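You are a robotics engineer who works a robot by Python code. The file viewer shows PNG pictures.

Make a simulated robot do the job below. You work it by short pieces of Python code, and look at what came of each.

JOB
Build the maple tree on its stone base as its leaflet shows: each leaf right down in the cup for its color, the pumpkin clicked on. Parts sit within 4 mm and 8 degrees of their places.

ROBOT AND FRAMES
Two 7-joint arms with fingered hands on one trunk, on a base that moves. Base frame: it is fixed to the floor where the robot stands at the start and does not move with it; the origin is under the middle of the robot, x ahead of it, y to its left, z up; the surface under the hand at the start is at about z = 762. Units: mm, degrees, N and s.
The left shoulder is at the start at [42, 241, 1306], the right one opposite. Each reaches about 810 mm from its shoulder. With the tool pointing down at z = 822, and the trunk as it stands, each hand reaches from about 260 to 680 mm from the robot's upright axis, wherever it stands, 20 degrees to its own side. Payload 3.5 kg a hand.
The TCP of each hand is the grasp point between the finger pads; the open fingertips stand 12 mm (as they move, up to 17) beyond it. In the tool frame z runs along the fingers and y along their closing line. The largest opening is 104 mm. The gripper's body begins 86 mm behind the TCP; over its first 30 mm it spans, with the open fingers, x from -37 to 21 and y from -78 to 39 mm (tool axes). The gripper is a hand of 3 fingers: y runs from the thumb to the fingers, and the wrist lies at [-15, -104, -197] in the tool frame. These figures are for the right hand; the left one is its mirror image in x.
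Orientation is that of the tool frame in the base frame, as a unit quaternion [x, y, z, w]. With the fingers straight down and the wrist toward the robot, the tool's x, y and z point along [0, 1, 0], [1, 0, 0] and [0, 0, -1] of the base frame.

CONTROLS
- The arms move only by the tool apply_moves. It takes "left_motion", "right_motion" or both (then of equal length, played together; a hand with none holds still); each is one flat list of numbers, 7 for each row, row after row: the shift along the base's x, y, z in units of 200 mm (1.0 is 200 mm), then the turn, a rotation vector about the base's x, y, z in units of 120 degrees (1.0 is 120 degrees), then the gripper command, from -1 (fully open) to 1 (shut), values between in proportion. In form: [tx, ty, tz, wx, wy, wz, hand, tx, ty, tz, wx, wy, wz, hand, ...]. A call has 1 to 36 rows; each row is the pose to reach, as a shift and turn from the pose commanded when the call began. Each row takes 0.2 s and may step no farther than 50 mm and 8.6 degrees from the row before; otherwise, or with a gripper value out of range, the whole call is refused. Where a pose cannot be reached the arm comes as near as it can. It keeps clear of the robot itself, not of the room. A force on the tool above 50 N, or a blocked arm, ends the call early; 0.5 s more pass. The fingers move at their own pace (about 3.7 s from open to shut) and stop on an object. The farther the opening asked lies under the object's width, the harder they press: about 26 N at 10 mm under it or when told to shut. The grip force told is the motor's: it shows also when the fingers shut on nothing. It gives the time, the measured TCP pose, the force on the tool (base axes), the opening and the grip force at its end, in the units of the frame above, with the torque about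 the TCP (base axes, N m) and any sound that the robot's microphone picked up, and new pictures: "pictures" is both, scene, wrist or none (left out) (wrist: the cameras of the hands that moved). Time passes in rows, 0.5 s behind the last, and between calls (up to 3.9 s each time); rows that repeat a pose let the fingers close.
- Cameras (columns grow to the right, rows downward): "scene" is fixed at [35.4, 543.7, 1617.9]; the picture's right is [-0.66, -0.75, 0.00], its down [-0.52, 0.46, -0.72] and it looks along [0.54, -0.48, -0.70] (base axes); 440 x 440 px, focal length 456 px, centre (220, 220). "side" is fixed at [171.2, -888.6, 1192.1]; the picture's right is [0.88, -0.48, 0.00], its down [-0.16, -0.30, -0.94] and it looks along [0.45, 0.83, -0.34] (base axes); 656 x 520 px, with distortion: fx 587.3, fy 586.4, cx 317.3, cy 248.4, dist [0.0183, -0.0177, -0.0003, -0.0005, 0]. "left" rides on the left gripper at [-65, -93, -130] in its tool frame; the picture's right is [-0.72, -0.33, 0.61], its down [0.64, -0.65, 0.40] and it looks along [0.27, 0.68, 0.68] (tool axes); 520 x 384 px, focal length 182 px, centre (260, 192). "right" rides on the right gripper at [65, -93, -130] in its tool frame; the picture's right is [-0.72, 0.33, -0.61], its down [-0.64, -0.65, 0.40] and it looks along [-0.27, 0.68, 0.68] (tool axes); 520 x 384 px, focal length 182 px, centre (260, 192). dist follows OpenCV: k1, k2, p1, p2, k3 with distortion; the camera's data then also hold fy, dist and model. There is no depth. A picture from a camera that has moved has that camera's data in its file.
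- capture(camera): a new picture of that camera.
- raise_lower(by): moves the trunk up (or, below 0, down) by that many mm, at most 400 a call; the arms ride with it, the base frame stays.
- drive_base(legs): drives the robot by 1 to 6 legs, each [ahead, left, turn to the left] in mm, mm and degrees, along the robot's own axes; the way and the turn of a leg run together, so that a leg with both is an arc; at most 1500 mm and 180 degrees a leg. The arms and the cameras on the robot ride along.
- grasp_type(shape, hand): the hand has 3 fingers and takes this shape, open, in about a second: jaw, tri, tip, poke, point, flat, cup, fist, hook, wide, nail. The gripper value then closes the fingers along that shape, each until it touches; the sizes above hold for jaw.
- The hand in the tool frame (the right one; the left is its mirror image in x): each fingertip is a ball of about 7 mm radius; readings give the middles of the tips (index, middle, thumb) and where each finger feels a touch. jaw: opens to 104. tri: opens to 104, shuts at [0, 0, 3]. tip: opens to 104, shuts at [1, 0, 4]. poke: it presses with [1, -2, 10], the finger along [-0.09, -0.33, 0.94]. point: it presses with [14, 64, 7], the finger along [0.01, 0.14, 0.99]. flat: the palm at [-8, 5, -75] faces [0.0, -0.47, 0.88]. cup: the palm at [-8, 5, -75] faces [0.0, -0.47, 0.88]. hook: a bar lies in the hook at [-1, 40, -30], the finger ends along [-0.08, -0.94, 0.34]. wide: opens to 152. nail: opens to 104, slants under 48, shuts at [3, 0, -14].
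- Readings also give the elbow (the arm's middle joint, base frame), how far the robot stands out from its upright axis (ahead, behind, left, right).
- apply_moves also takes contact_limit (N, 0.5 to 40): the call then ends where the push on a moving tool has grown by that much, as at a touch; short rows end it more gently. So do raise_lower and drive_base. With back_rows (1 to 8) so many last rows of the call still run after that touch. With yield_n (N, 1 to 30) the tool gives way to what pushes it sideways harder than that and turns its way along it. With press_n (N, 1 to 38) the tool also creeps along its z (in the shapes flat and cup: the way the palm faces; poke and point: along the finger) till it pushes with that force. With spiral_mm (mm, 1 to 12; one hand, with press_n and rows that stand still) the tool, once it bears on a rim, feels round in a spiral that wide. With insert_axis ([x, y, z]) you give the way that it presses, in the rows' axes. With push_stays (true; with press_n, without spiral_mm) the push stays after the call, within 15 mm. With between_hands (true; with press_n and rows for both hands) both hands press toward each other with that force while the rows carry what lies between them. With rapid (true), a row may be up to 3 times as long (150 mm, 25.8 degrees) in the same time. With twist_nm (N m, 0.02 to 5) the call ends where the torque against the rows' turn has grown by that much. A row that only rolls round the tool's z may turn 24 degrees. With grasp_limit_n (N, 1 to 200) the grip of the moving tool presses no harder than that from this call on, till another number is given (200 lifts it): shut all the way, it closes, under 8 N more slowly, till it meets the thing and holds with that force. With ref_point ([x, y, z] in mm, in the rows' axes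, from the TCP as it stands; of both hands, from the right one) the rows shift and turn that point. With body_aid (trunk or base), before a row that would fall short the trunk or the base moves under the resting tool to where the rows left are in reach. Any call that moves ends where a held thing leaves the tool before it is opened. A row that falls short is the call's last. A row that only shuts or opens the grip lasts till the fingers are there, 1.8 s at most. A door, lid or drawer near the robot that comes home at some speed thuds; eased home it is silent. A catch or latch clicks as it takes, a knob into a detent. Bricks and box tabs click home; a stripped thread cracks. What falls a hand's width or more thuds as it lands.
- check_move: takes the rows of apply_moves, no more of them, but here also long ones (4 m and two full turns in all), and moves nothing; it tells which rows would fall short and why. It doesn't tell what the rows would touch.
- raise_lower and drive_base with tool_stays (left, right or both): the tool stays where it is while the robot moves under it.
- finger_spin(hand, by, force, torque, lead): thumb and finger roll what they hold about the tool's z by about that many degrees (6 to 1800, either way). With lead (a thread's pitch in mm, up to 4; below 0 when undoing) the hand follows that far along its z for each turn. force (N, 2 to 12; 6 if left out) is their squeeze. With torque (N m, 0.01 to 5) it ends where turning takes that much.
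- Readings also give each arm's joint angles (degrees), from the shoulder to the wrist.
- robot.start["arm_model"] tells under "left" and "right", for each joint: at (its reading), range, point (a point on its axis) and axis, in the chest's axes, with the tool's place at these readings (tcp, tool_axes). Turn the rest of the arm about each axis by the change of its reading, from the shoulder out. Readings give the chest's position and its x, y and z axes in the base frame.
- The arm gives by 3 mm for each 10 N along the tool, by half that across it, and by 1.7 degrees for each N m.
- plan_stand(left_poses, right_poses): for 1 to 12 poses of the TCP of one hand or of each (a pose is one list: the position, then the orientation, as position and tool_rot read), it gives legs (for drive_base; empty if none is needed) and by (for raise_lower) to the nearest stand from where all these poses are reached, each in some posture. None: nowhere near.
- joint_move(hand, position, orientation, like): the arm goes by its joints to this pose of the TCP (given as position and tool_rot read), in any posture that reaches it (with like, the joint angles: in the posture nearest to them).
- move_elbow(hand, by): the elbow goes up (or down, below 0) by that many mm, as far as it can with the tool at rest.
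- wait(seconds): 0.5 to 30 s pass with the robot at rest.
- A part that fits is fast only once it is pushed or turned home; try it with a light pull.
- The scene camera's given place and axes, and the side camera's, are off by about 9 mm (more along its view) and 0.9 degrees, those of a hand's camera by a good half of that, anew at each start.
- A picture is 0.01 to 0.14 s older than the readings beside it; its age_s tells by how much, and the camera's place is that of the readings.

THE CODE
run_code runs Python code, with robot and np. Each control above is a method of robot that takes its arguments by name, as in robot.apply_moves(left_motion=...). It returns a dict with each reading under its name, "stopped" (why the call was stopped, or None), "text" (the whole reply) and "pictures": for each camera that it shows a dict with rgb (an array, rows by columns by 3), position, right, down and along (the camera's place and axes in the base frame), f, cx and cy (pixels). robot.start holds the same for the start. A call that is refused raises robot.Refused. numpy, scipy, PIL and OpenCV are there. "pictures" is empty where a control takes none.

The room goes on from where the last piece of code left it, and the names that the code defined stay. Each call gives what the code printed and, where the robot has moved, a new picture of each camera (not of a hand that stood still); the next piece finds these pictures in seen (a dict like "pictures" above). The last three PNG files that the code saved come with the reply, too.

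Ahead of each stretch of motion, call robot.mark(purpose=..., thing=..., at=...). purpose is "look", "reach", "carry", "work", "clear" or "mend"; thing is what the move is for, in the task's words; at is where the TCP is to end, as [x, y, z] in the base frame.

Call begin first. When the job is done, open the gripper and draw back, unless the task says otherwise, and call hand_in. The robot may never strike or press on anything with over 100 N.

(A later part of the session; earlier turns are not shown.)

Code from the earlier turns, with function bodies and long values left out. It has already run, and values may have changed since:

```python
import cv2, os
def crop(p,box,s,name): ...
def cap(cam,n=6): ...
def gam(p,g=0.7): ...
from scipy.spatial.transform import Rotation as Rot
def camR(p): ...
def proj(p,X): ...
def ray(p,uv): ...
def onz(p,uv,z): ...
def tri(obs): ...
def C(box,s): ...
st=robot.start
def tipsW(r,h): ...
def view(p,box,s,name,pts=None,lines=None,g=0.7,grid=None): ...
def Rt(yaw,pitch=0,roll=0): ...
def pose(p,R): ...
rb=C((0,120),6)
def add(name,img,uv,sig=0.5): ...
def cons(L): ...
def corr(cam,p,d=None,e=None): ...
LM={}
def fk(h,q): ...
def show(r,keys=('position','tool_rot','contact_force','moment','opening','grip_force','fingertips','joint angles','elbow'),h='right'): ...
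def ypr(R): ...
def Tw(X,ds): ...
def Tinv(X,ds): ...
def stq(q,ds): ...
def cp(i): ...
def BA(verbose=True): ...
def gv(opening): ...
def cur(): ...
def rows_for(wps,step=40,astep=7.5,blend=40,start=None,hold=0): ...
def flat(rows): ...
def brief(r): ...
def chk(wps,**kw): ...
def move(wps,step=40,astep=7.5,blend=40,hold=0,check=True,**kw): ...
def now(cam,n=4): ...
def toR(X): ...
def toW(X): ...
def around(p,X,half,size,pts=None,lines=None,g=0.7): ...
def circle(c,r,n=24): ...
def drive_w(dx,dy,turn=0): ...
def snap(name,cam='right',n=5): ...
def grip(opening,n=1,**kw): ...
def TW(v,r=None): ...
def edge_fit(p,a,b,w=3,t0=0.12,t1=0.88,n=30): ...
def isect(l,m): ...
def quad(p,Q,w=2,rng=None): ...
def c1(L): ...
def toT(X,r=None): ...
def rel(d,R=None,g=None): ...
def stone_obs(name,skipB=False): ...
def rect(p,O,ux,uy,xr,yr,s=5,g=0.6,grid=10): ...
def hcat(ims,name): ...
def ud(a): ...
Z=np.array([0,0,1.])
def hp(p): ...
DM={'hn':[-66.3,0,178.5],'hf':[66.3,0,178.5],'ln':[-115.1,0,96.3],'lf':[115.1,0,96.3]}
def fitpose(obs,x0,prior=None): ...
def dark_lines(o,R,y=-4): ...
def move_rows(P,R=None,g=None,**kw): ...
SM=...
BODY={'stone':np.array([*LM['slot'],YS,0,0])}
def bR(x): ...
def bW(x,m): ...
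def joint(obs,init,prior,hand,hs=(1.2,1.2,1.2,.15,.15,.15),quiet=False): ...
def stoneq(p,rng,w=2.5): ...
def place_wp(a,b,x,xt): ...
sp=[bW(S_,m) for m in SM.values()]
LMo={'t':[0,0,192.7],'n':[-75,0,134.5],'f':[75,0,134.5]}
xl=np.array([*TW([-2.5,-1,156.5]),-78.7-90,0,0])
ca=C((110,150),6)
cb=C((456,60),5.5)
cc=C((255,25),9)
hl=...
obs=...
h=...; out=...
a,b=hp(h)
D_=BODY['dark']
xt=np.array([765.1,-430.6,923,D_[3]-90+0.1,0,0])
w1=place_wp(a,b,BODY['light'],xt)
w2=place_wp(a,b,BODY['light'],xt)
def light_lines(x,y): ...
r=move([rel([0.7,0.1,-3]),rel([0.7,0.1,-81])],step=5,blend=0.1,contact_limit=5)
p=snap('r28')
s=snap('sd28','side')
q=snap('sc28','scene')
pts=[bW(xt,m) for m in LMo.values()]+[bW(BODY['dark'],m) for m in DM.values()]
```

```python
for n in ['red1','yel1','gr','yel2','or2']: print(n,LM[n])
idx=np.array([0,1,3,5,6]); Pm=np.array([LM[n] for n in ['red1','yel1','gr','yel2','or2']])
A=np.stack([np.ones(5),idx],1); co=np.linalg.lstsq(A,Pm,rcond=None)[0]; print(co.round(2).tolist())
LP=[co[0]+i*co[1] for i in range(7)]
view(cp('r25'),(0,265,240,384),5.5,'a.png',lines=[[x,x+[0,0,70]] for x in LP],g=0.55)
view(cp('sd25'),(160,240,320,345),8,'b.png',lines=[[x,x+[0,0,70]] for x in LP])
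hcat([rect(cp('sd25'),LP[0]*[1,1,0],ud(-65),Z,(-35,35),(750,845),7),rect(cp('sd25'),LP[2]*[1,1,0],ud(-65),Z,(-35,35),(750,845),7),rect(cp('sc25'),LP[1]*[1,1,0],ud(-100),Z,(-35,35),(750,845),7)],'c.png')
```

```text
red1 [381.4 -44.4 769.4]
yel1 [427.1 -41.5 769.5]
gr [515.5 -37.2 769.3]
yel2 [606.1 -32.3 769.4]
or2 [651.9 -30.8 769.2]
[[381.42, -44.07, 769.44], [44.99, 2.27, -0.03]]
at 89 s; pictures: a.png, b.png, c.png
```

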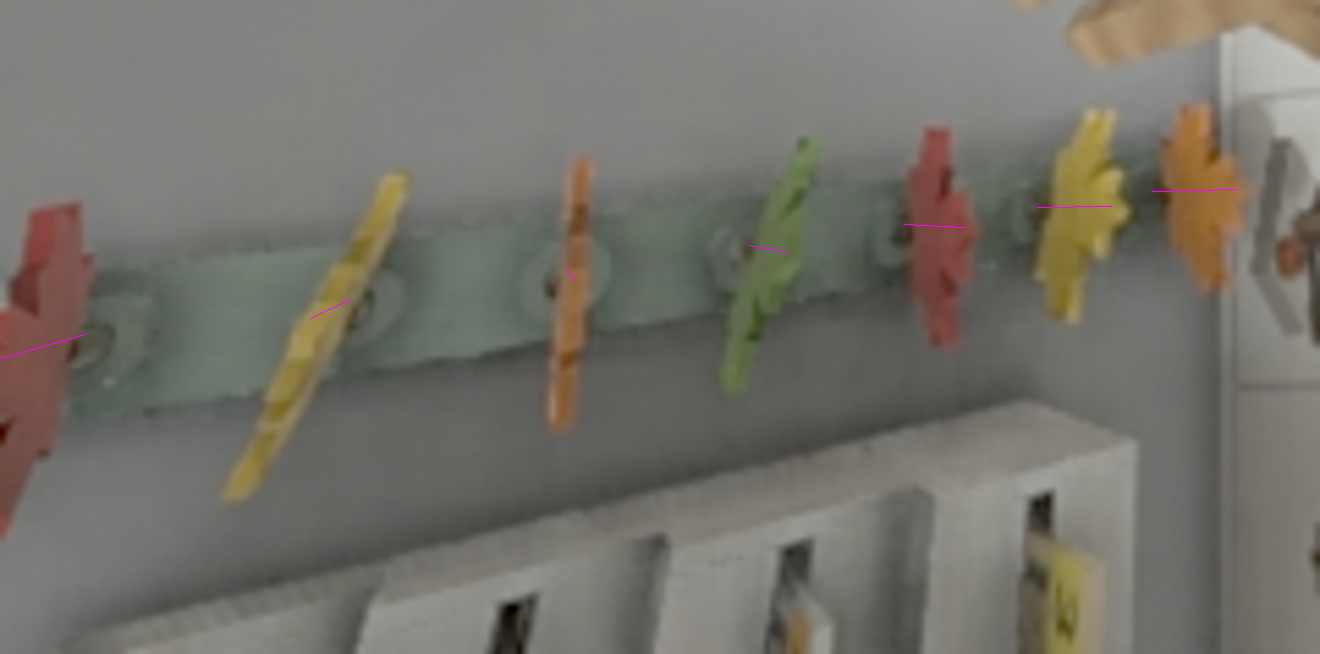

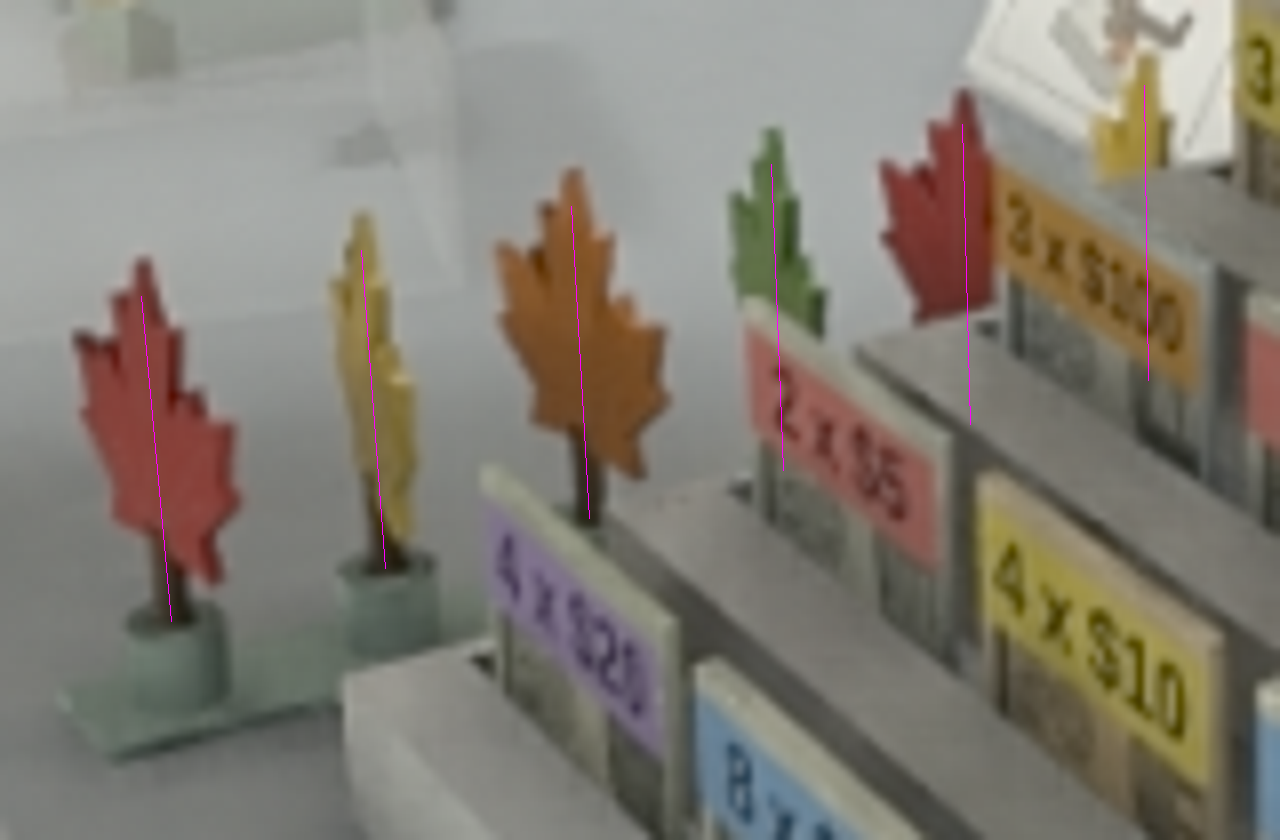

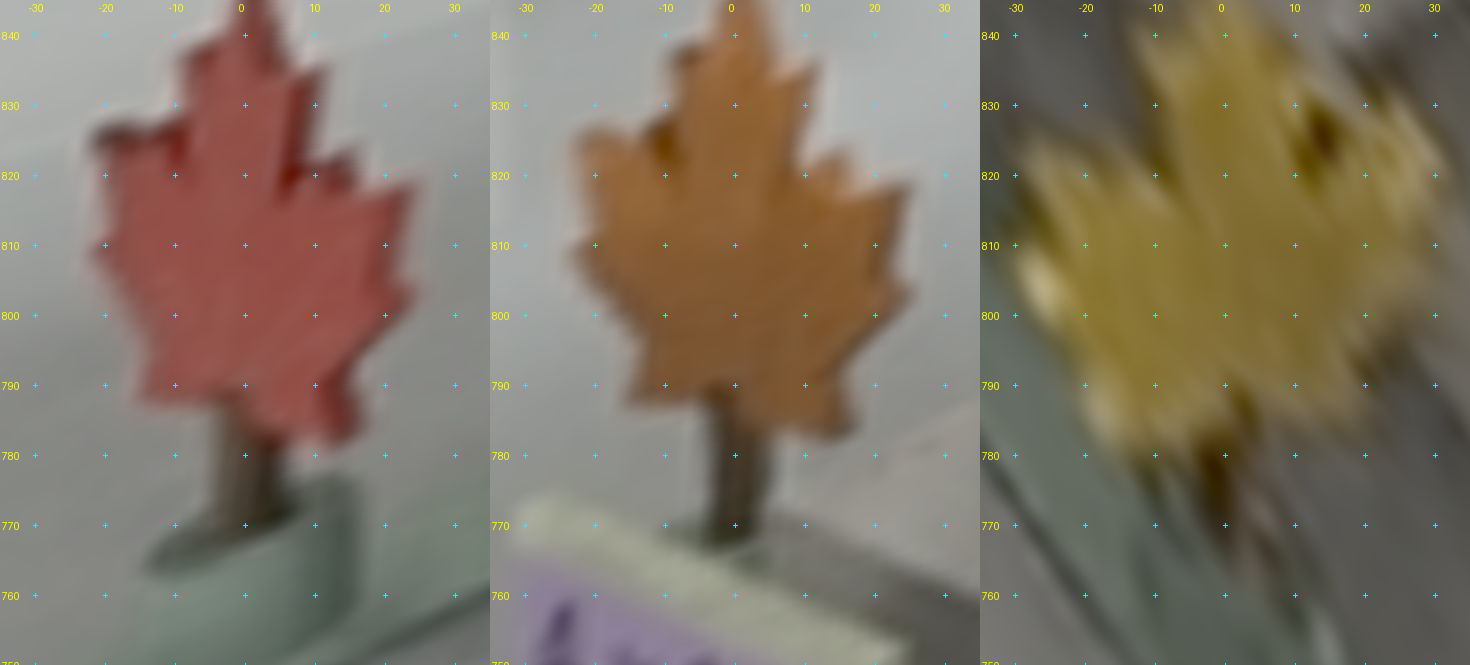

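```python
c5=C((0,265),5.5); p5=cp('r25')
ends={1:((397,176),(235,497)),2:((582,160),(560,430)),3:((808,142),(734,388)),4:((938,130),(946,346)),5:((1100,112),(1067,322)),6:((1194,106),(1214,290))}
e0={2:((120,480),(437,607)),3:((368,332),(563,505)),4:((500,255),(718,362)),5:((660,152),(808,300)),6:((748,100),(918,203))}
for i,(a_,b_) in ends.items():
    A_=onz(p5,c5(*a_),815);B_=onz(p5,c5(*b_),815); u=A_-B_; t=[round(np.degrees(np.arctan2(u[1],u[0]))-90,1),round(np.linalg.norm(u),1),((A_+B_)/2-LP[i])[:2]]
    if i in e0:
        A_=onz(cp('right'),rb(*e0[i][0]),815);B_=onz(cp('right'),rb(*e0[i][1]),815); u=A_-B_; t+=[round(np.degrees(np.arctan2(u[1],u[0]))-90,1),((A_+B_)/2-LP[i])[:2]]
    print(i,*t)
a26,b26=hp(h)
ims=[rect(cp('sd26'),a26+b26.apply([-15,0,0]),b26.apply([0,1,0]),Z,(-60,70),(-20,100),6),rect(cp('sd26'),a26+b26.apply([3,0,0]),b26.apply([0,1,0]),Z,(-60,30),(-20,100),6)]
hcat(ims,'a.png')
a19=np.array([771,-443.7,934.7]); b19=Rt(11.18)
ims=[rect(cp('sd19'),a19+b19.apply([0,38,0]),b19.apply([-1,0,0]),Z,(-40,45),(-20,100),6),rect(cp('sd19'),a19+b19.apply([0,-25,0]),b19.apply([-1,0,0]),Z,(-40,45),(-20,100),6)]
hcat(ims,'b.png')
a0=np.array(st['right_position']); b0=Rt(0)
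hcat([rect(cp('side'),a0+b0.apply([-15,0,0]),b0.apply([0,1,0]),Z,(-90,90),(-20,100),6)],'c.png')
print(b26.inv().apply(cp('sd26')['position']-a26),b19.inv().apply(cp('sd19')['position']-a19),b0.inv().apply(cp('side')['position']-a0))
```

```text
1 -5.8 60.6 [ 0.2 -2.8]
2 11.9 60.6 [ 0.7 -2.7] 9.6 [ 0.7 -0.5]
3 -4.8 58.6 [ 0.4 -2.1] -8.7 [ 0.4 -0.8]
4 12.0 59.3 [ 0.5 -2.1] 11.1 [1.6 0.7]
5 -4.1 60.5 [ 0.4 -1.5] -9.7 [1.2 0.2]
6 11.2 59.4 [-0.6 -1.5] 9.8 [1.3 1. ]
[-681.7  328.   -95.4] [-320.4 -676.9 -256. ] [-652.3 -320.8 -124.3]
at 89 s; pictures: a.png, b.png, c.png
```

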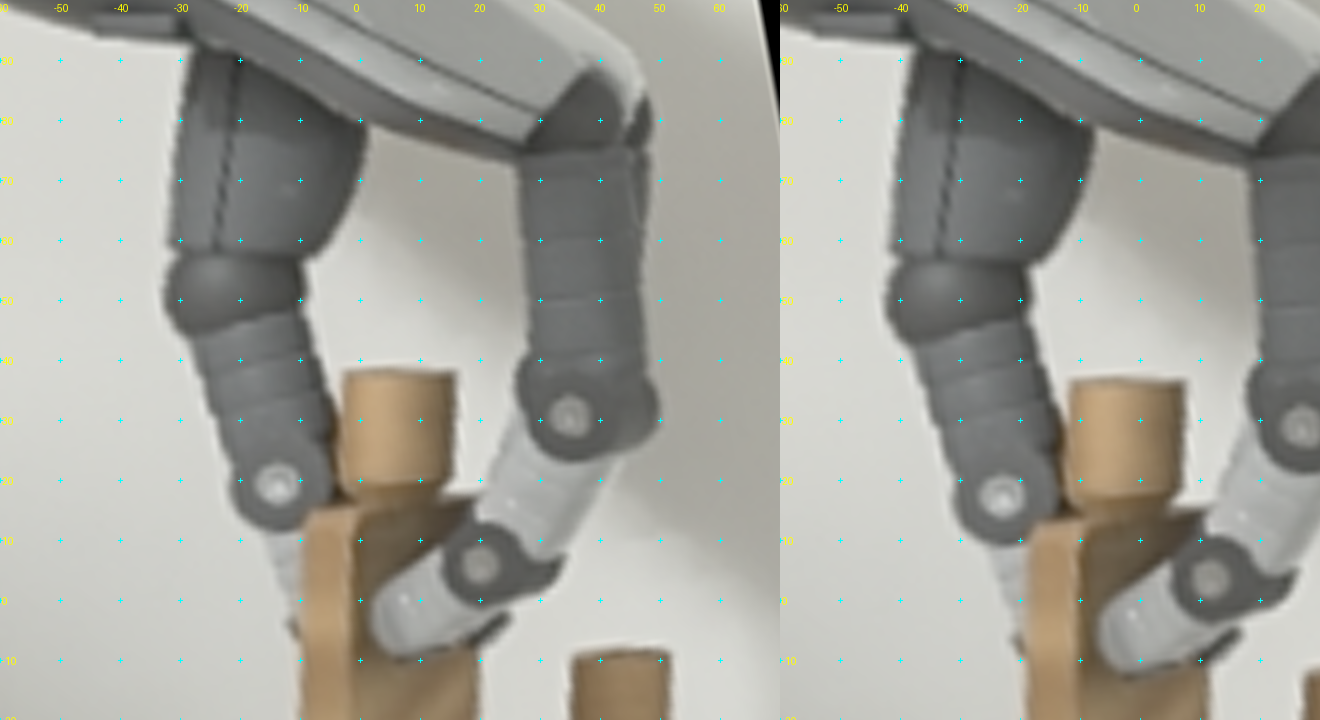

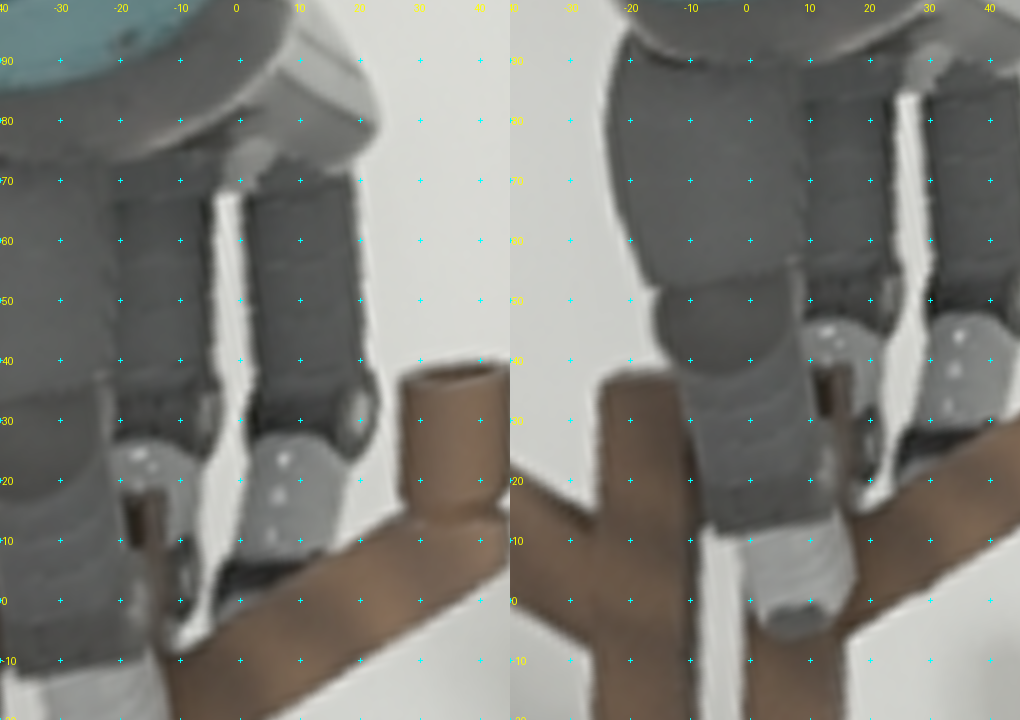

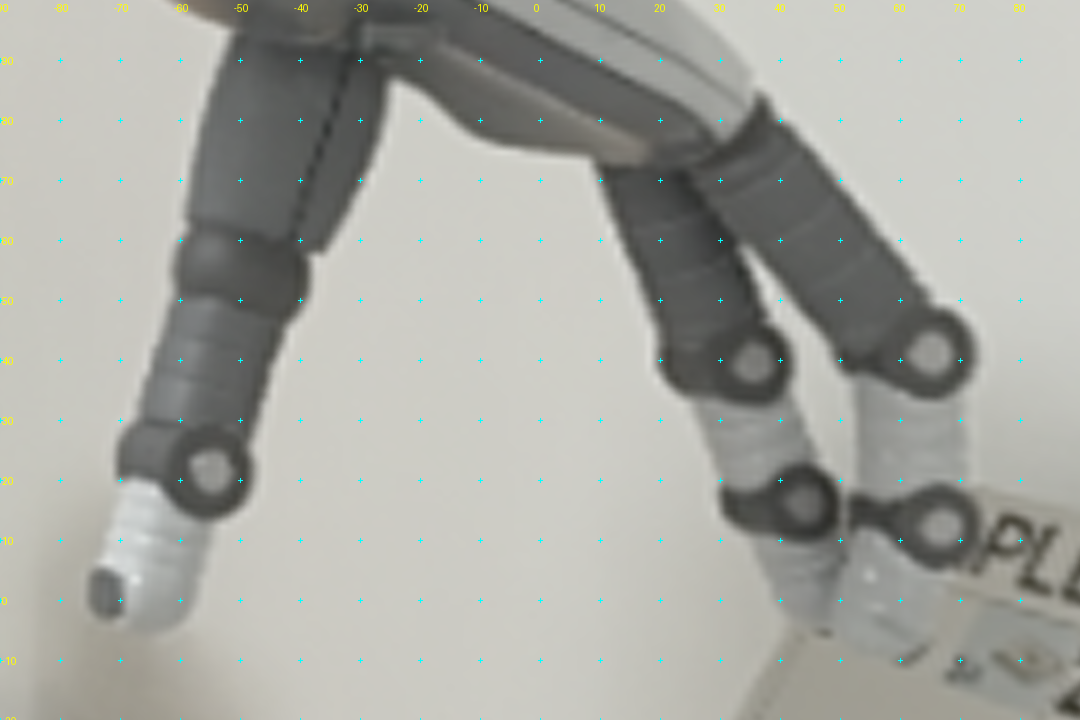

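```python
from scipy.spatial import cKDTree
half=[(0,788),(2,788),(18,784),(16,792),(30,806),(26,809),(29,822),(19,821),(17,826),(9,819),(12,836),(6,834),(0,847.5)]
OUT=np.array(half+[(-u,z) for u,z in half[::-1]],float)-[0,754.5]      # from the stem's foot
cnt=OUT.astype(np.float32).reshape(-1,1,2)
LPTS=np.array([(0,u,z) for u in np.arange(-30,30.1,1.5) for z in np.arange(28,94,1.5) if cv2.pointPolygonTest(cnt,(float(u),float(z)),True)>-0.5])
def leafW(o,yaw): return Rot.from_euler('z',yaw,degrees=True).apply(LPTS)+o
def handpts(op):
    k=(op-3)/13.; d=(op-3)/2
    ch=[[((-11,7.5+d*1.2,-4),7),((-11,22+7.5*k,4.5+k),7.5),((-11,37+6.5*k,30+k),8.5),((-10,34,78),9)],
        [((6,7.5+d*1.2,-4),7),((9,20+7*k,6+k),7.5),((11,33+6*k,29+k),8.5),((12,25,72),9)],
        [((0,-10-d,-3),7),((4,-19-6.5*k,17),9),((7,-32-4*k,50),11),((10,-25,85),14)]]
    P=[];Rr=[]
    for c in ch:
        for (a,ra_),(b,rb_) in zip(c[:-1],c[1:]):
            for t in np.linspace(0,1,9): P.append(np.array(a)*(1-t)+np.array(b)*t); Rr.append(ra_*(1-t)+rb_*t)
    return np.array(P)*[1,1,-1],np.array(Rr)
LY=[11,-7,11,-7,11,-7,11]; LO=[np.array([x[0],x[1],754.5]) for x in LP]
def clear(i,present,yaw,pitch,roll,ht,lat,op,ret=False):
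    key=(i,tuple(present))
    if key not in TR: TR[key]=[cKDTree(leafW(LO[j],LY[j])) if j in present else None for j in(i-1,i+1)]
    R=Rt(yaw,pitch,roll); g=LO[i]+[0,0,ht]+ud(yaw+90)*lat; T=g-R.apply([-2,-1,3.5]); P,Rr=handpts(op); W=R.apply(P)+T
    return [99 if t is None else min((t.query(W+[0,0,dz])[0]-Rr-2).min() for dz in(0,6,15)) for t in TR[key]]
TR={}
pres=[0,1,3,4,5]
for ht in(56,60):
  for roll in(0,-15,15):
    for pitch in(0,5,10):
        print(ht,roll,pitch,[(yaw,np.round(clear(2,pres,yaw,pitch,roll,ht,0,16),0).tolist()) for yaw in(-15,0,11,25,35)])
```

```text
56 0 0 [(-15, [8.0, -8.0]), (0, [6.0, -6.0]), (11, [2.0, -9.0]), (25, [3.0, -5.0]), (35, [6.0, -2.0])]
56 0 5 [(-15, [5.0, -4.0]), (0, [2.0, -3.0]), (11, [-2.0, -6.0]), (25, [-1.0, -3.0]), (35, [4.0, 1.0])]
56 0 10 [(-15, [3.0, -1.0]), (0, [-2.0, 1.0]), (11, [-7.0, -2.0]), (25, [-3.0, -1.0]), (35, [2.0, 4.0])]
56 -15 0 [(-15, [11.0, -7.0]), (0, [5.0, -8.0]), (11, [2.0, -6.0]), (25, [-2.0, -0.0]), (35, [-4.0, 5.0])]
56 -15 5 [(-15, [9.0, -4.0]), (0, [2.0, -5.0]), (11, [-1.0, -3.0]), (25, [-6.0, 3.0]), (35, [-7.0, 6.0])]
56 -15 10 [(-15, [7.0, -0.0]), (0, [-0.0, -1.0]), (11, [-5.0, 0.0]), (25, [-10.0, 5.0]), (35, [-9.0, 8.0])]
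56 15 0 [(-15, [5.0, -2.0]), (0, [3.0, -5.0]), (11, [5.0, -10.0]), (25, [10.0, -9.0]), (35, [14.0, -7.0])]
56 15 5 [(-15, [1.0, 1.0]), (0, [-2.0, -2.0]), (11, [2.0, -6.0]), (25, [8.0, -10.0]), (35, [12.0, -5.0])]
56 15 10 [(-15, [-2.0, 4.0]), (0, [-6.0, 1.0]), (11, [-1.0, -3.0]), (25, [5.0, -7.0]), (35, [9.0, -4.0])]
60 0 0 [(-15, [10.0, -7.0]), (0, [7.0, -4.0]), (11, [4.0, -8.0]), (25, [4.0, -4.0]), (35, [7.0, 0.0])]
60 0 5 [(-15, [7.0, -3.0]), (0, [3.0, -1.0]), (11, [-1.0, -4.0]), (25, [1.0, -2.0]), (35, [5.0, 3.0])]
60 0 10 [(-15, [4.0, 1.0]), (0, [0.0, 2.0]), (11, [-5.0, -0.0]), (25, [-2.0, 0.0]), (35, [4.0, 5.0])]
60 -15 0 [(-15, [12.0, -5.0]), (0, [6.0, -7.0]), (11, [4.0, -5.0]), (25, [-0.0, 1.0]), (35, [-2.0, 5.0])]
60 -15 5 [(-15, [10.0, -3.0]), (0, [4.0, -3.0]), (11, [1.0, -2.0]), (25, [-4.0, 4.0]), (35, [-5.0, 7.0])]
60 -15 10 [(-15, [8.0, 1.0]), (0, [1.0, 1.0]), (11, [-3.0, 1.0]), (25, [-8.0, 6.0]), (35, [-7.0, 9.0])]
60 15 0 [(-15, [6.0, -1.0]), (0, [4.0, -4.0]), (11, [6.0, -7.0]), (25, [11.0, -9.0]), (35, [15.0, -5.0])]
60 15 5 [(-15, [3.0, 2.0]), (0, [-0.0, -1.0]), (11, [3.0, -4.0]), (25, [9.0, -9.0]), (35, [12.0, -4.0])]
60 15 10 [(-15, [0.0, 5.0]), (0, [-4.0, 2.0]), (11, [-0.0, -1.0]), (25, [6.0, -5.0]), (35, [10.0, -3.0])]
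at 89 s; pictures: none, as the robot has not moved
```

```python
print(Rt(0,0,-20).apply([0,0,-1]))
def own(i,yaw,pitch,roll,ht,lat,op):
    t=cKDTree(leafW(LO[i],LY[i])); R=Rt(yaw,pitch,roll); g=LO[i]+[0,0,ht]+ud(yaw+90)*lat; T=g-R.apply([-2,-1,3.5]); P,Rr=handpts(op); W=R.apply(P)+T
    return min((t.query(W+[0,0,dz])[0]-Rr-2).min() for dz in(0,6,15))
for roll in(-15,-22,-30,-38):
  for lat in(0,5,10):
    print(roll,lat,[(yaw,pitch,np.round(clear(2,pres,yaw,pitch,roll,56,lat,18)+[own(2,yaw,pitch,roll,56,lat,18)],0).astype(int).tolist()) for yaw in(11,18) for pitch in (0,4)])
for i,pr in((6,[5]),(0,[1])):
  for roll,lat in((0,0),(0,8),(0,-8),(-10,8),(15,-8),(25,-8)):
    print(i,roll,lat,[(yaw,pitch,np.round(clear(i,pr,yaw,pitch,roll,57,lat,18),0).astype(int).tolist()) for yaw in(0,11,18) for pitch in ((0,4) if i==6 else (5,10))])
```

```text
[0.  0.3 0.9]
-15 0 [(11, 0, [1, -6, 8]), (11, 4, [-1, -4, 7]), (18, 0, [0, -3, 7]), (18, 4, [-2, -1, 8])]
-15 5 [(11, 0, [1, -3, 8]), (11, 4, [-1, -1, 7]), (18, 0, [-1, -1, 7]), (18, 4, [-4, 2, 7])]
-15 10 [(11, 0, [3, -1, 8]), (11, 4, [1, 1, 7]), (18, 0, [-1, 2, 6]), (18, 4, [-3, 4, 6])]
-22 0 [(11, 0, [0, -4, 8]), (11, 4, [-2, -2, 7]), (18, 0, [-1, -2, 8]), (18, 4, [-4, 1, 8])]
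-22 5 [(11, 0, [2, -2, 8]), (11, 4, [0, 1, 7]), (18, 0, [-2, 1, 7]), (18, 4, [-4, 3, 7])]
-22 10 [(11, 0, [3, 0, 8]), (11, 4, [1, 2, 7]), (18, 0, [0, 5, 6]), (18, 4, [-2, 6, 6])]
-30 0 [(11, 0, [1, -2, 8]), (11, 4, [-1, 0, 7]), (18, 0, [-3, 0, 8]), (18, 4, [-5, 2, 8])]
-30 5 [(11, 0, [2, -1, 8]), (11, 4, [0, 2, 7]), (18, 0, [-1, 3, 7]), (18, 4, [-3, 5, 7])]
-30 10 [(11, 0, [1, 3, 8]), (11, 4, [-1, 4, 7]), (18, 0, [-1, 7, 6]), (18, 4, [-3, 8, 7])]
-38 0 [(11, 0, [0, -1, 8]), (11, 4, [-2, 1, 7]), (18, 0, [-2, 2, 8]), (18, 4, [-5, 4, 8])]
-38 5 [(11, 0, [0, 1, 8]), (11, 4, [-2, 3, 7]), (18, 0, [-2, 6, 7]), (18, 4, [-4, 7, 7])]
-38 10 [(11, 0, [-1, 5, 8]), (11, 4, [-3, 6, 7]), (18, 0, [-3, 8, 6]), (18, 4, [-5, 10, 7])]
6 0 0 [(0, 0, [5, 99]), (0, 4, [2, 99]), (11, 0, [2, 99]), (11, 4, [-2, 99]), (18, 0, [1, 99]), (18, 4, [-2, 99])]
6 0 8 [(0, 0, [6, 99]), (0, 4, [3, 99]), (11, 0, [3, 99]), (11, 4, [0, 99]), (18, 0, [1, 99]), (18, 4, [-2, 99])]
6 0 -8 [(0, 0, [2, 99]), (0, 4, [-1, 99]), (11, 0, [3, 99]), (11, 4, [0, 99]), (18, 0, [5, 99]), (18, 4, [3, 99])]
6 -10 8 [(0, 0, [7, 99]), (0, 4, [5, 99]), (11, 0, [2, 99]), (11, 4, [0, 99]), (18, 0, [0, 99]), (18, 4, [-3, 99])]
6 15 -8 [(0, 0, [5, 99]), (0, 4, [2, 99]), (11, 0, [10, 99]), (11, 4, [7, 99]), (18, 0, [12, 99]), (18, 4, [10, 99])]
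6 25 -8 [(0, 0, [8, 99]), (0, 4, [5, 99]), (11, 0, [11, 99]), (11, 4, [9, 99]), (18, 0, [14, 99]), (18, 4, [13, 99])]
0 0 0 [(0, 5, [99, -3]), (0, 10, [99, 1]), (11, 5, [99, -6]), (11, 10, [99, -2]), (18, 5, [99, -7]), (18, 10, [99, -3])]
0 0 8 [(0, 5, [99, -5]), (0, 10, [99, -2]), (11, 5, [99, -4]), (11, 10, [99, -1]), (18, 5, [99, 0]), (18, 10, [99, 2])]
0 0 -8 [(0, 5, [99, -3]), (0, 10, [99, 1]), (11, 5, [99, -5]), (11, 10, [99, -2]), (18, 5, [99, -6]), (18, 10, [99, -2])]
0 -10 8 [(0, 5, [99, -5]), (0, 10, [99, -1]), (11, 5, [99, 0]), (11, 10, [99, 3]), (18, 5, [99, 3]), (18, 10, [99, 6])]
0 15 -8 [(0, 5, [99, 0]), (0, 10, [99, 3]), (11, 5, [99, -4]), (11, 10, [99, -2]), (18, 5, [99, -8]), (18, 10, [99, -6])]
0 25 -8 [(0, 5, [99, -1]), (0, 10, [99, 1]), (11, 5, [99, -5]), (11, 10, [99, -3]), (18, 5, [99, -7]), (18, 10, [99, -6])]
at 89 s; pictures: none, as the robot has not moved
```

```python
def margin(yaw,pitch,roll,ht,lat):
    R=Rt(0,pitch,roll); m=[]
    for t in([6,2,3.8],[-11,2,3.8],[0,-3,3]):
        w=R.apply(np.array(t)-[-2,-1,3.5]); m.append(cv2.pointPolygonTest(cnt,(float(w[1]+lat),float(w[2]+ht)),True))
    return min(m)
import itertools
for i,pr in((2,pres),(6,[5]),(0,[1])):
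    res=[]
    for yaw,pitch,roll,ht,lat in itertools.product((-7,-2,3,8,13,18,23),(-3,0,3,6,9),(-25,-15,-8,0,8,15),(56,60,63),(-8,-4,0,4,8,12)):
        if margin(yaw,pitch,roll,ht,lat)<4.5: continue
        c=clear(i,pr,yaw,pitch,roll,ht,lat,14)
        if min(c)<1: continue
        o_=own(i,yaw,pitch,roll,ht,lat,14); res.append((round(min(min(c),o_+0.5)-abs(roll)*.03-abs(lat)*.05,1),yaw,pitch,roll,ht,lat,np.round(c+[o_],1).tolist()))
    res.sort(reverse=True); print('leaf',i); [print('  ',x) for x in res[:10]]
    print('   no roll',[x for x in res if x[3]==0][:4])
```

```text
leaf 2
   (np.float64(4.6), 13, 0, -25, 63, 12, [6.2, 6.5, 5.4])
   (np.float64(4.1), 8, 6, -15, 63, 12, [6.0, 5.9, 4.7])
   (np.float64(4.0), 8, 6, -15, 60, 12, [5.1, 5.3, 4.7])
   (np.float64(3.9), 8, 3, -25, 63, 12, [6.8, 5.9, 4.7])
   (np.float64(3.8), 8, 6, -25, 63, 12, [5.5, 7.5, 4.6])
   (np.float64(3.7), 13, -3, -25, 63, 12, [7.5, 5.0, 5.2])
   (np.float64(3.7), 8, 9, -15, 63, 12, [4.7, 7.4, 4.6])
   (np.float64(3.6), 13, 3, -25, 63, 12, [4.9, 7.8, 5.6])
   (np.float64(3.6), 13, 0, -25, 60, 12, [4.9, 5.7, 5.4])
   (np.float64(3.5), 8, 3, -15, 63, 12, [7.2, 4.6, 4.7])
   no roll [(np.float64(3.1), -7, 9, 0, 60, 4, [4.0, 3.5, 2.8]), (np.float64(2.2), -2, 9, 0, 60, 4, [2.4, 2.7, 3.7]), (np.float64(1.8), -7, 9, 0, 56, 4, [2.5, 2.0, 2.9]), (np.float64(1.6), -7, 9, 0, 60, -4, [2.1, 2.2, 1.3])]
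leaf 6
   (np.float64(6.0), 13, -3, 0, 60, 4, [6.7, 99.0, 5.7])
   (np.float64(6.0), 13, -3, 0, 60, 0, [6.4, 99.0, 5.5])
   (np.float64(5.9), 8, -3, 0, 56, 0, [6.0, 99.0, 5.4])
   (np.float64(5.8), 13, -3, 8, 56, 0, [6.3, 99.0, 5.5])
   (np.float64(5.8), 8, -3, 0, 60, 0, [7.2, 99.0, 5.3])
   (np.float64(5.7), 13, -3, 8, 60, 4, [6.7, 99.0, 5.7])
   (np.float64(5.7), 13, -3, 0, 60, -4, [6.9, 99.0, 5.4])
   (np.float64(5.7), 8, -3, 0, 60, -4, [6.9, 99.0, 5.4])
   (np.float64(5.6), 13, 0, 15, 56, 0, [6.3, 99.0, 5.6])
   (np.float64(5.6), 13, -3, -8, 60, 4, [6.7, 99.0, 5.6])
   no roll [(np.float64(6.0), 13, -3, 0, 60, 4, [6.7, 99.0, 5.7]), (np.float64(6.0), 13, -3, 0, 60, 0, [6.4, 99.0, 5.5]), (np.float64(5.9), 8, -3, 0, 56, 0, [6.0, 99.0, 5.4]), (np.float64(5.8), 8, -3, 0, 60, 0, [7.2, 99.0, 5.3])]
leaf 0
   (np.float64(5.3), 13, 9, -15, 60, 8, [99.0, 6.5, 5.6])
   (np.float64(5.1), 13, 9, -8, 60, 12, [99.0, 7.1, 5.5])
   (np.float64(5.1), 13, 9, -8, 56, 12, [99.0, 6.3, 5.5])
   (np.float64(5.1), 13, 9, -15, 56, 8, [99.0, 5.9, 5.7])
   (np.float64(5.1), 13, 6, -15, 63, 12, [99.0, 7.9, 5.6])
   (np.float64(5.1), 13, 6, -15, 60, 12, [99.0, 6.9, 5.6])
   (np.float64(5.0), 18, 9, -25, 56, 0, [99.0, 5.7, 5.4])
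   (np.float64(5.0), 13, 9, -15, 63, 12, [99.0, 9.6, 5.5])
   (np.float64(5.0), 13, 9, -15, 60, 12, [99.0, 8.7, 5.5])
   (np.float64(5.0), 13, 9, -15, 56, 12, [99.0, 7.5, 5.5])
   no roll [(np.float64(3.5), 18, 6, 0, 56, 12, [99.0, 4.1, 3.6]), (np.float64(3.4), 18, 9, 0, 60, 12, [99.0, 6.5, 3.5]), (np.float64(3.4), 18, 9, 0, 56, 12, [99.0, 5.5, 3.5]), (np.float64(3.4), 18, 6, 0, 60, 12, [99.0, 5.2, 3.5])]
at 89 s; pictures: none, as the robot has not moved
```

```python
robot.mark(purpose='clear',thing='light trunk plate',at=[766,-433,1020])
r=grip(30)
def gpose(i,yaw,pitch,roll,ht,lat):
    R=Rt(yaw,pitch,roll); g=LO[i]+[0,0,ht]+ud(yaw+90)*lat; return g-R.apply([-2,-1,3.5]),R
def leaf_lines(x,xo=-2): return [np.array([bW(x,[xo,u,z]) for u,z in OUT]),np.array([bW(x,[0,0,0]),bW(x,[0,0,33])])]
LX=[np.array([*LO[i],LY[i],0,0]) for i in range(7)]
GP={6:(9,0,0,58,0)}
T,R=gpose(6,*GP[6]); T=toR(T)
if 'right_touch' not in r:
    robot.mark(purpose='reach',thing='orange leaf',at=[float(x) for x in T])
    r=move([([766,-433,1040],None,None),([690,-200,1010],Rt(-20),gv(15)),([T[0],T[1],950],R,None),([T[0],T[1],872],None,None)],step=42,blend=35)
    p=snap('r29'); s=snap('sd29','side'); q=snap('sc29','scene'); tw=toW(tipsW(r,'right'))
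    view(p,(110,164,330,384),6,'a.png',pts=tw,lines=sum([leaf_lines(LX[i]) for i in(4,5,6)],[]),g=0.55)
    view(s,(456,205,656,425),6,'b.png',pts=pts+sp[:4])
    view(q,(195,165,275,255),12,'c.png',pts=tw,lines=sum([leaf_lines(LX[i]) for i in(4,5,6)],[]))
```

```text
t 90.5 stop: None | pos [764.5, -432.5, 933.4] ypr [-73.68, 0.73, 1.05] F [0.0, -0.1, -0.2] M [-0.01, -0.01, 0.0] open 28.1 grip 0.1
    tips [[5.9, 21.7, 3.8], [-11.3, 21.9, 4.1], [0.4, -23.6, 3.5]] q [32.0, 80.1, -52.8, 77.7, 54.3, -87.0, 130.4] elbow [526.4, -506.1, 1249.4] chest [59.0, -240.6, 1307.2]
     left_mean force [-0.18, 0.05, 0.14]
     right_mean force [0.15, -0.15, 0.64]
     right joints allow a turn about the tool's z of [50.0, -170.0]
t 94.3 stop: None | pos [653.6, -27.5, 872.9] ypr [8.76, 0.06, -0.25] F [-0.6, 0.2, 0.0] M [0.04, -0.04, 0.05] open 17.4 grip 0.0
    tips [[5.4, 15.0, 3.4], [-11.6, 14.6, 3.9], [0.0, -16.4, 2.8]] q [47.3, 39.6, -61.8, 78.3, 19.7, -73.9, 86.5] elbow [511.5, -325.7, 1138.7] chest [58.8, -241.5, 1308.0]
     right joints allow a turn about the tool's z of [60.0, -60.0]
at 94 s; pictures: scene, right, side, a.png, b.png, c.png
```

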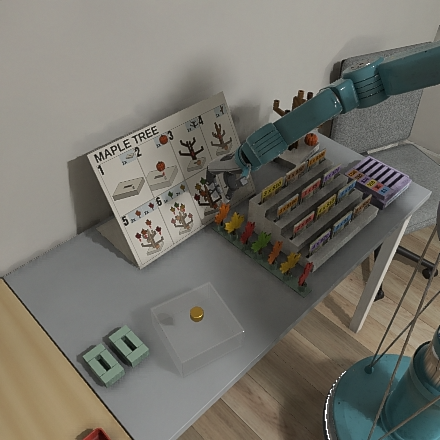

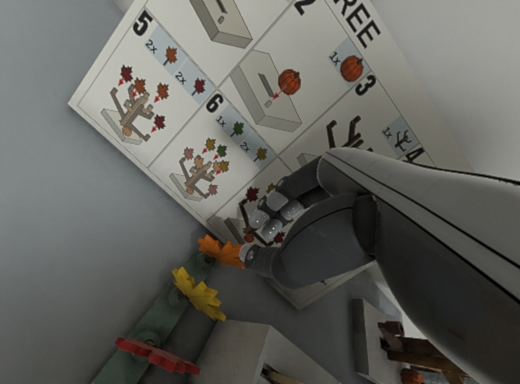

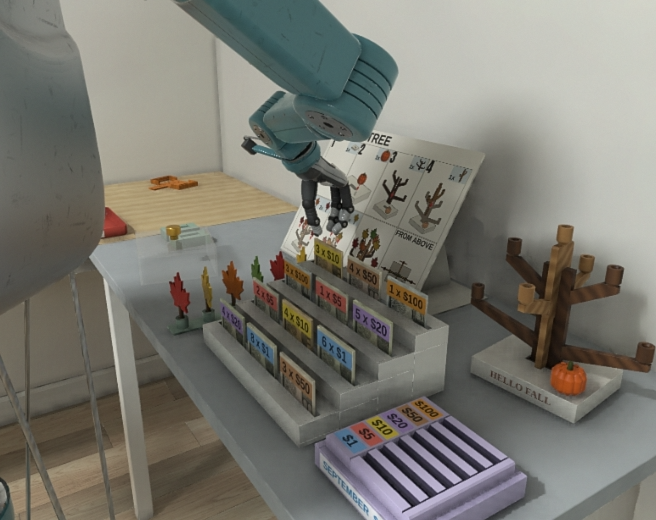

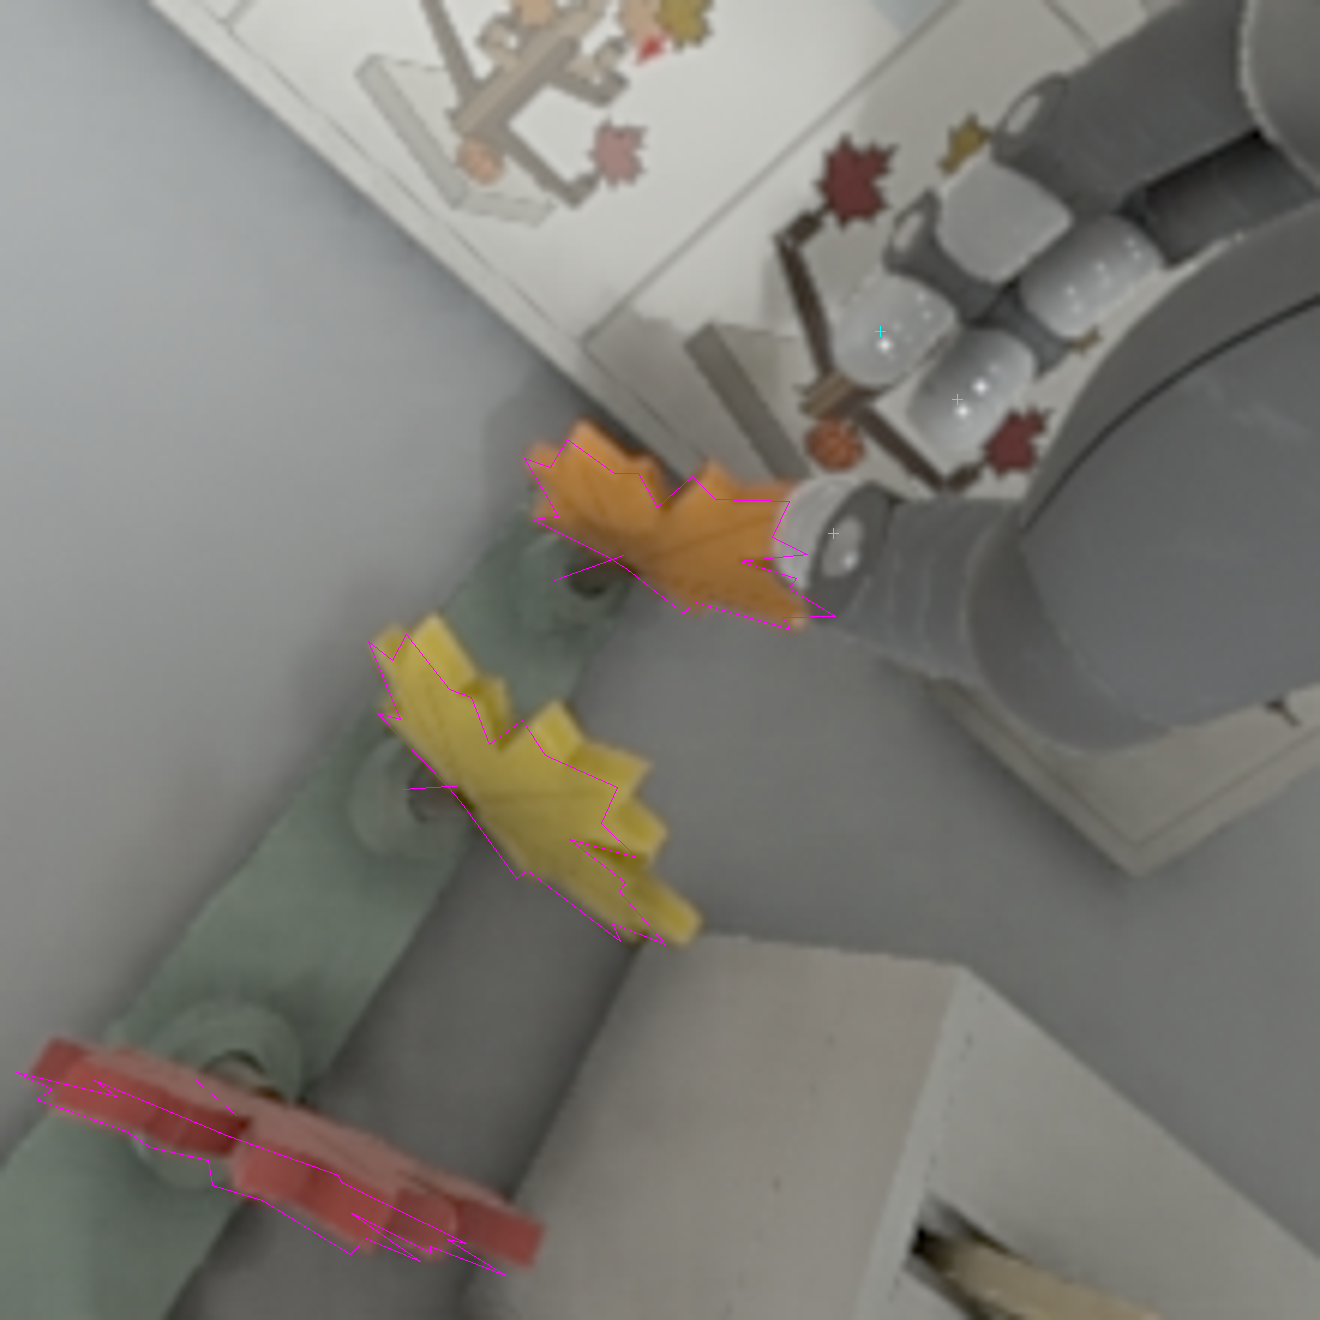

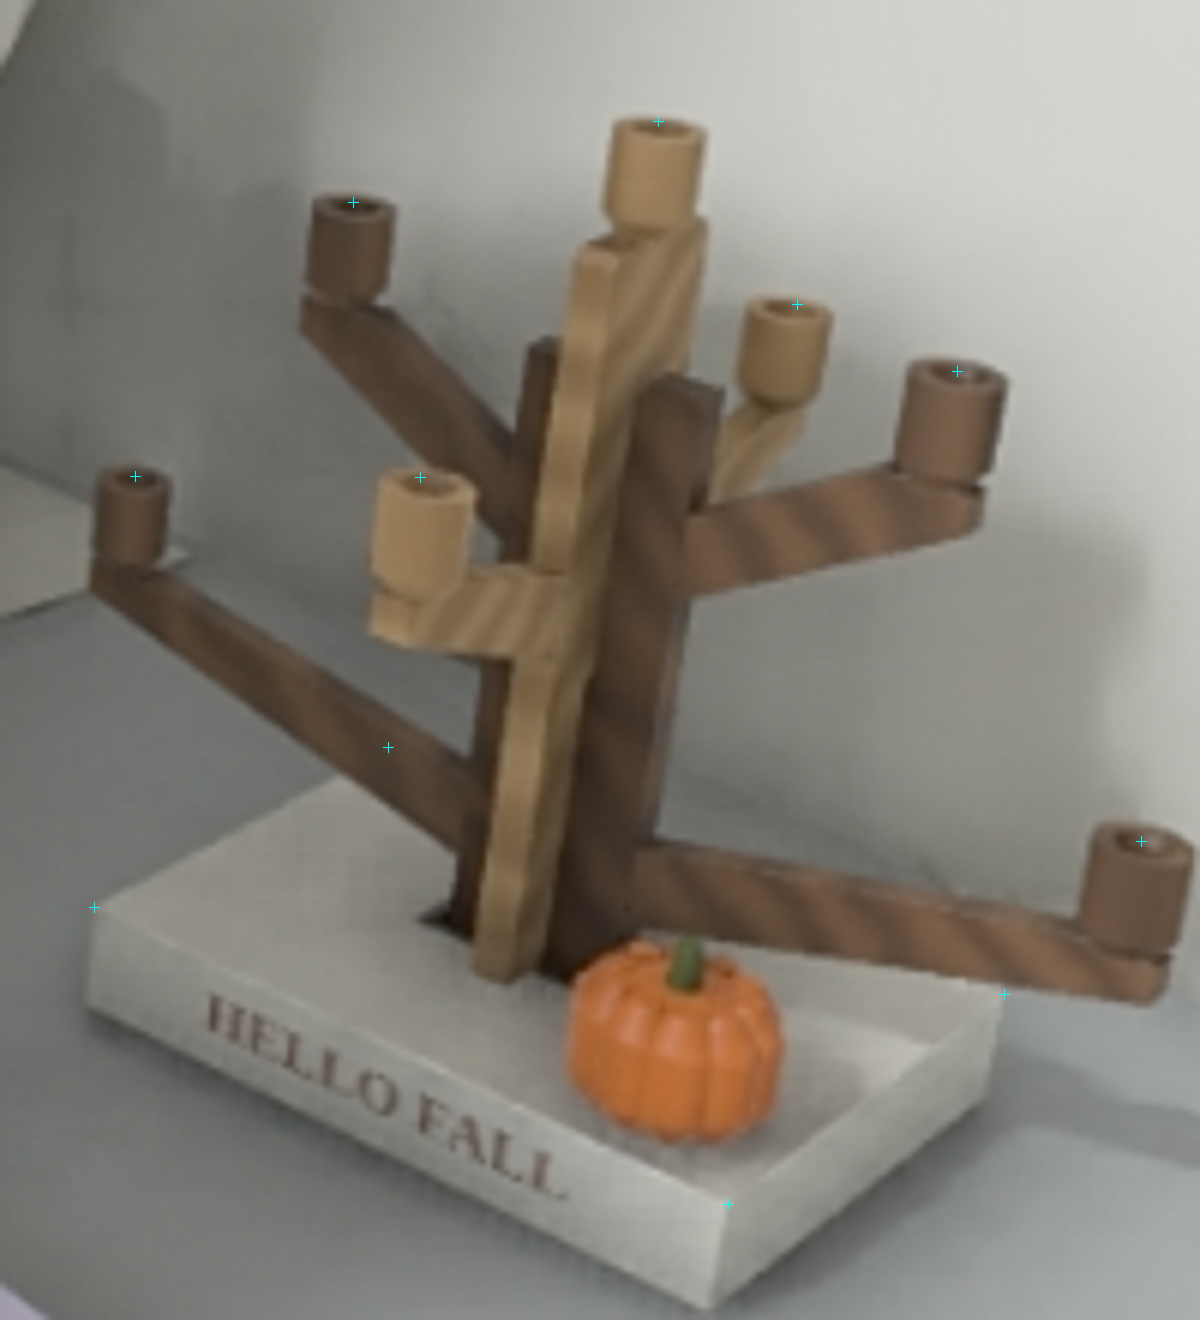

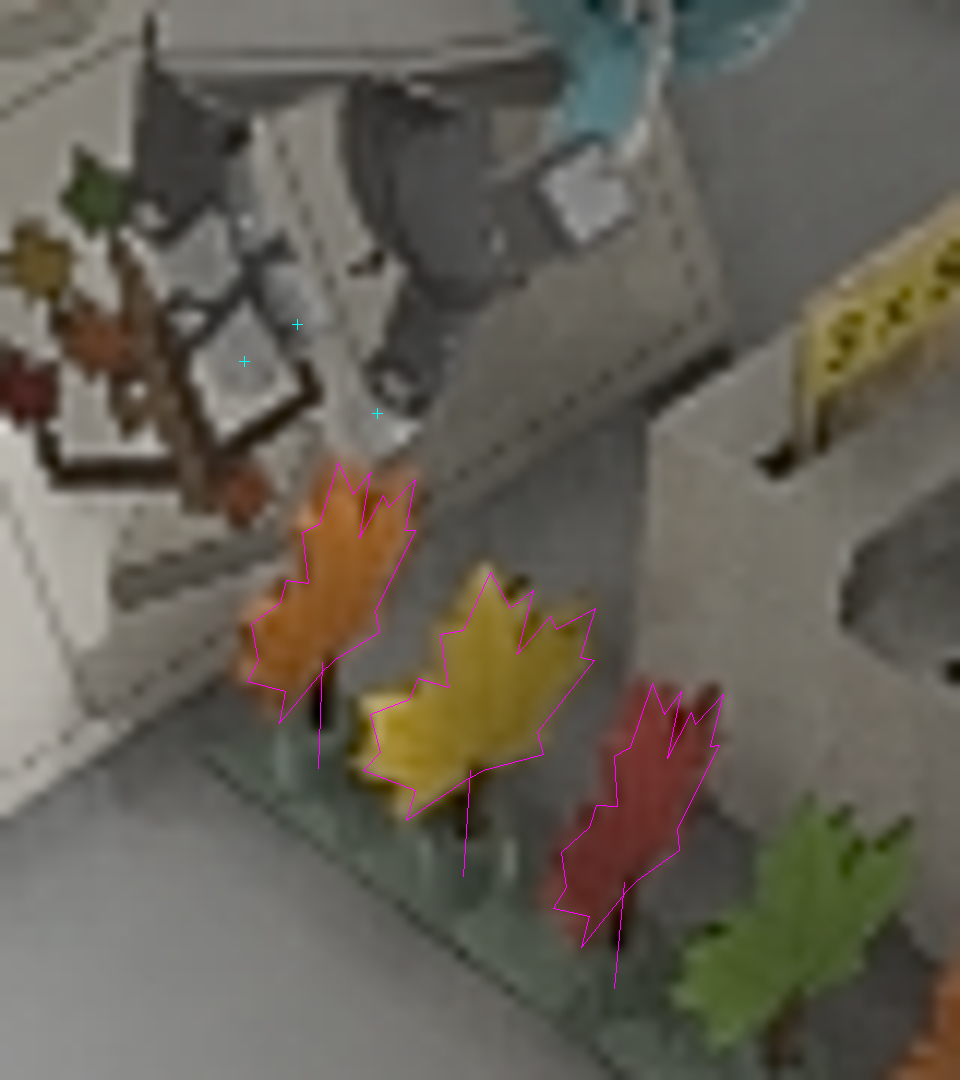

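```python
ux=LM['lfTR']-LM['lfTL']; ux=ud(-87.1); uy=LM['lfP']-LM['lfG']; uy=uy-ux*(uy@ux); uy/=np.linalg.norm(uy)
rect(p,LM['lfG'],ux,uy,(-150,150),(-125,20),4.6,g=0.7,grid=None).save('c.png')
print(T)
T2=np.array([T[0]+0.7,T[1]-0.6,T[2]])
r=move([([T2[0],T2[1],860],R,None),(T2,None,None)],step=5,blend=1,contact_limit=3)
p=snap('r30'); q=snap('sc30','scene'); tw=toW(tipsW(r,'right'))
view(p,(150,170,330,350),6,'a.png',pts=tw,lines=sum([leaf_lines(LX[i]) for i in(5,6)],[]),g=0.55)
view(q,(195,175,275,255),11,'b.png',pts=tw,lines=sum([leaf_lines(LX[i]) for i in(4,5,6)],[]))
```

```text
[652.  -28.3 816. ]
t 97.3 stop: None | pos [652.8, -30.4, 814.9] ypr [9.25, -0.22, 0.26] F [-0.2, 0.0, 0.0] M [-0.01, 0.01, 0.0] open 17.4 grip 0.0
    tips [[5.4, 15.0, 3.4], [-11.6, 14.6, 3.9], [0.0, -16.4, 2.8]] q [45.0, 35.3, -64.3, 67.6, 16.9, -64.3, 88.6] elbow [495.8, -315.1, 1118.4] chest [58.9, -241.5, 1307.7]
     right joints allow a turn about the tool's z of [50.0, -50.0]
at 97 s; pictures: scene, right, side, c.png, a.png, b.png
```

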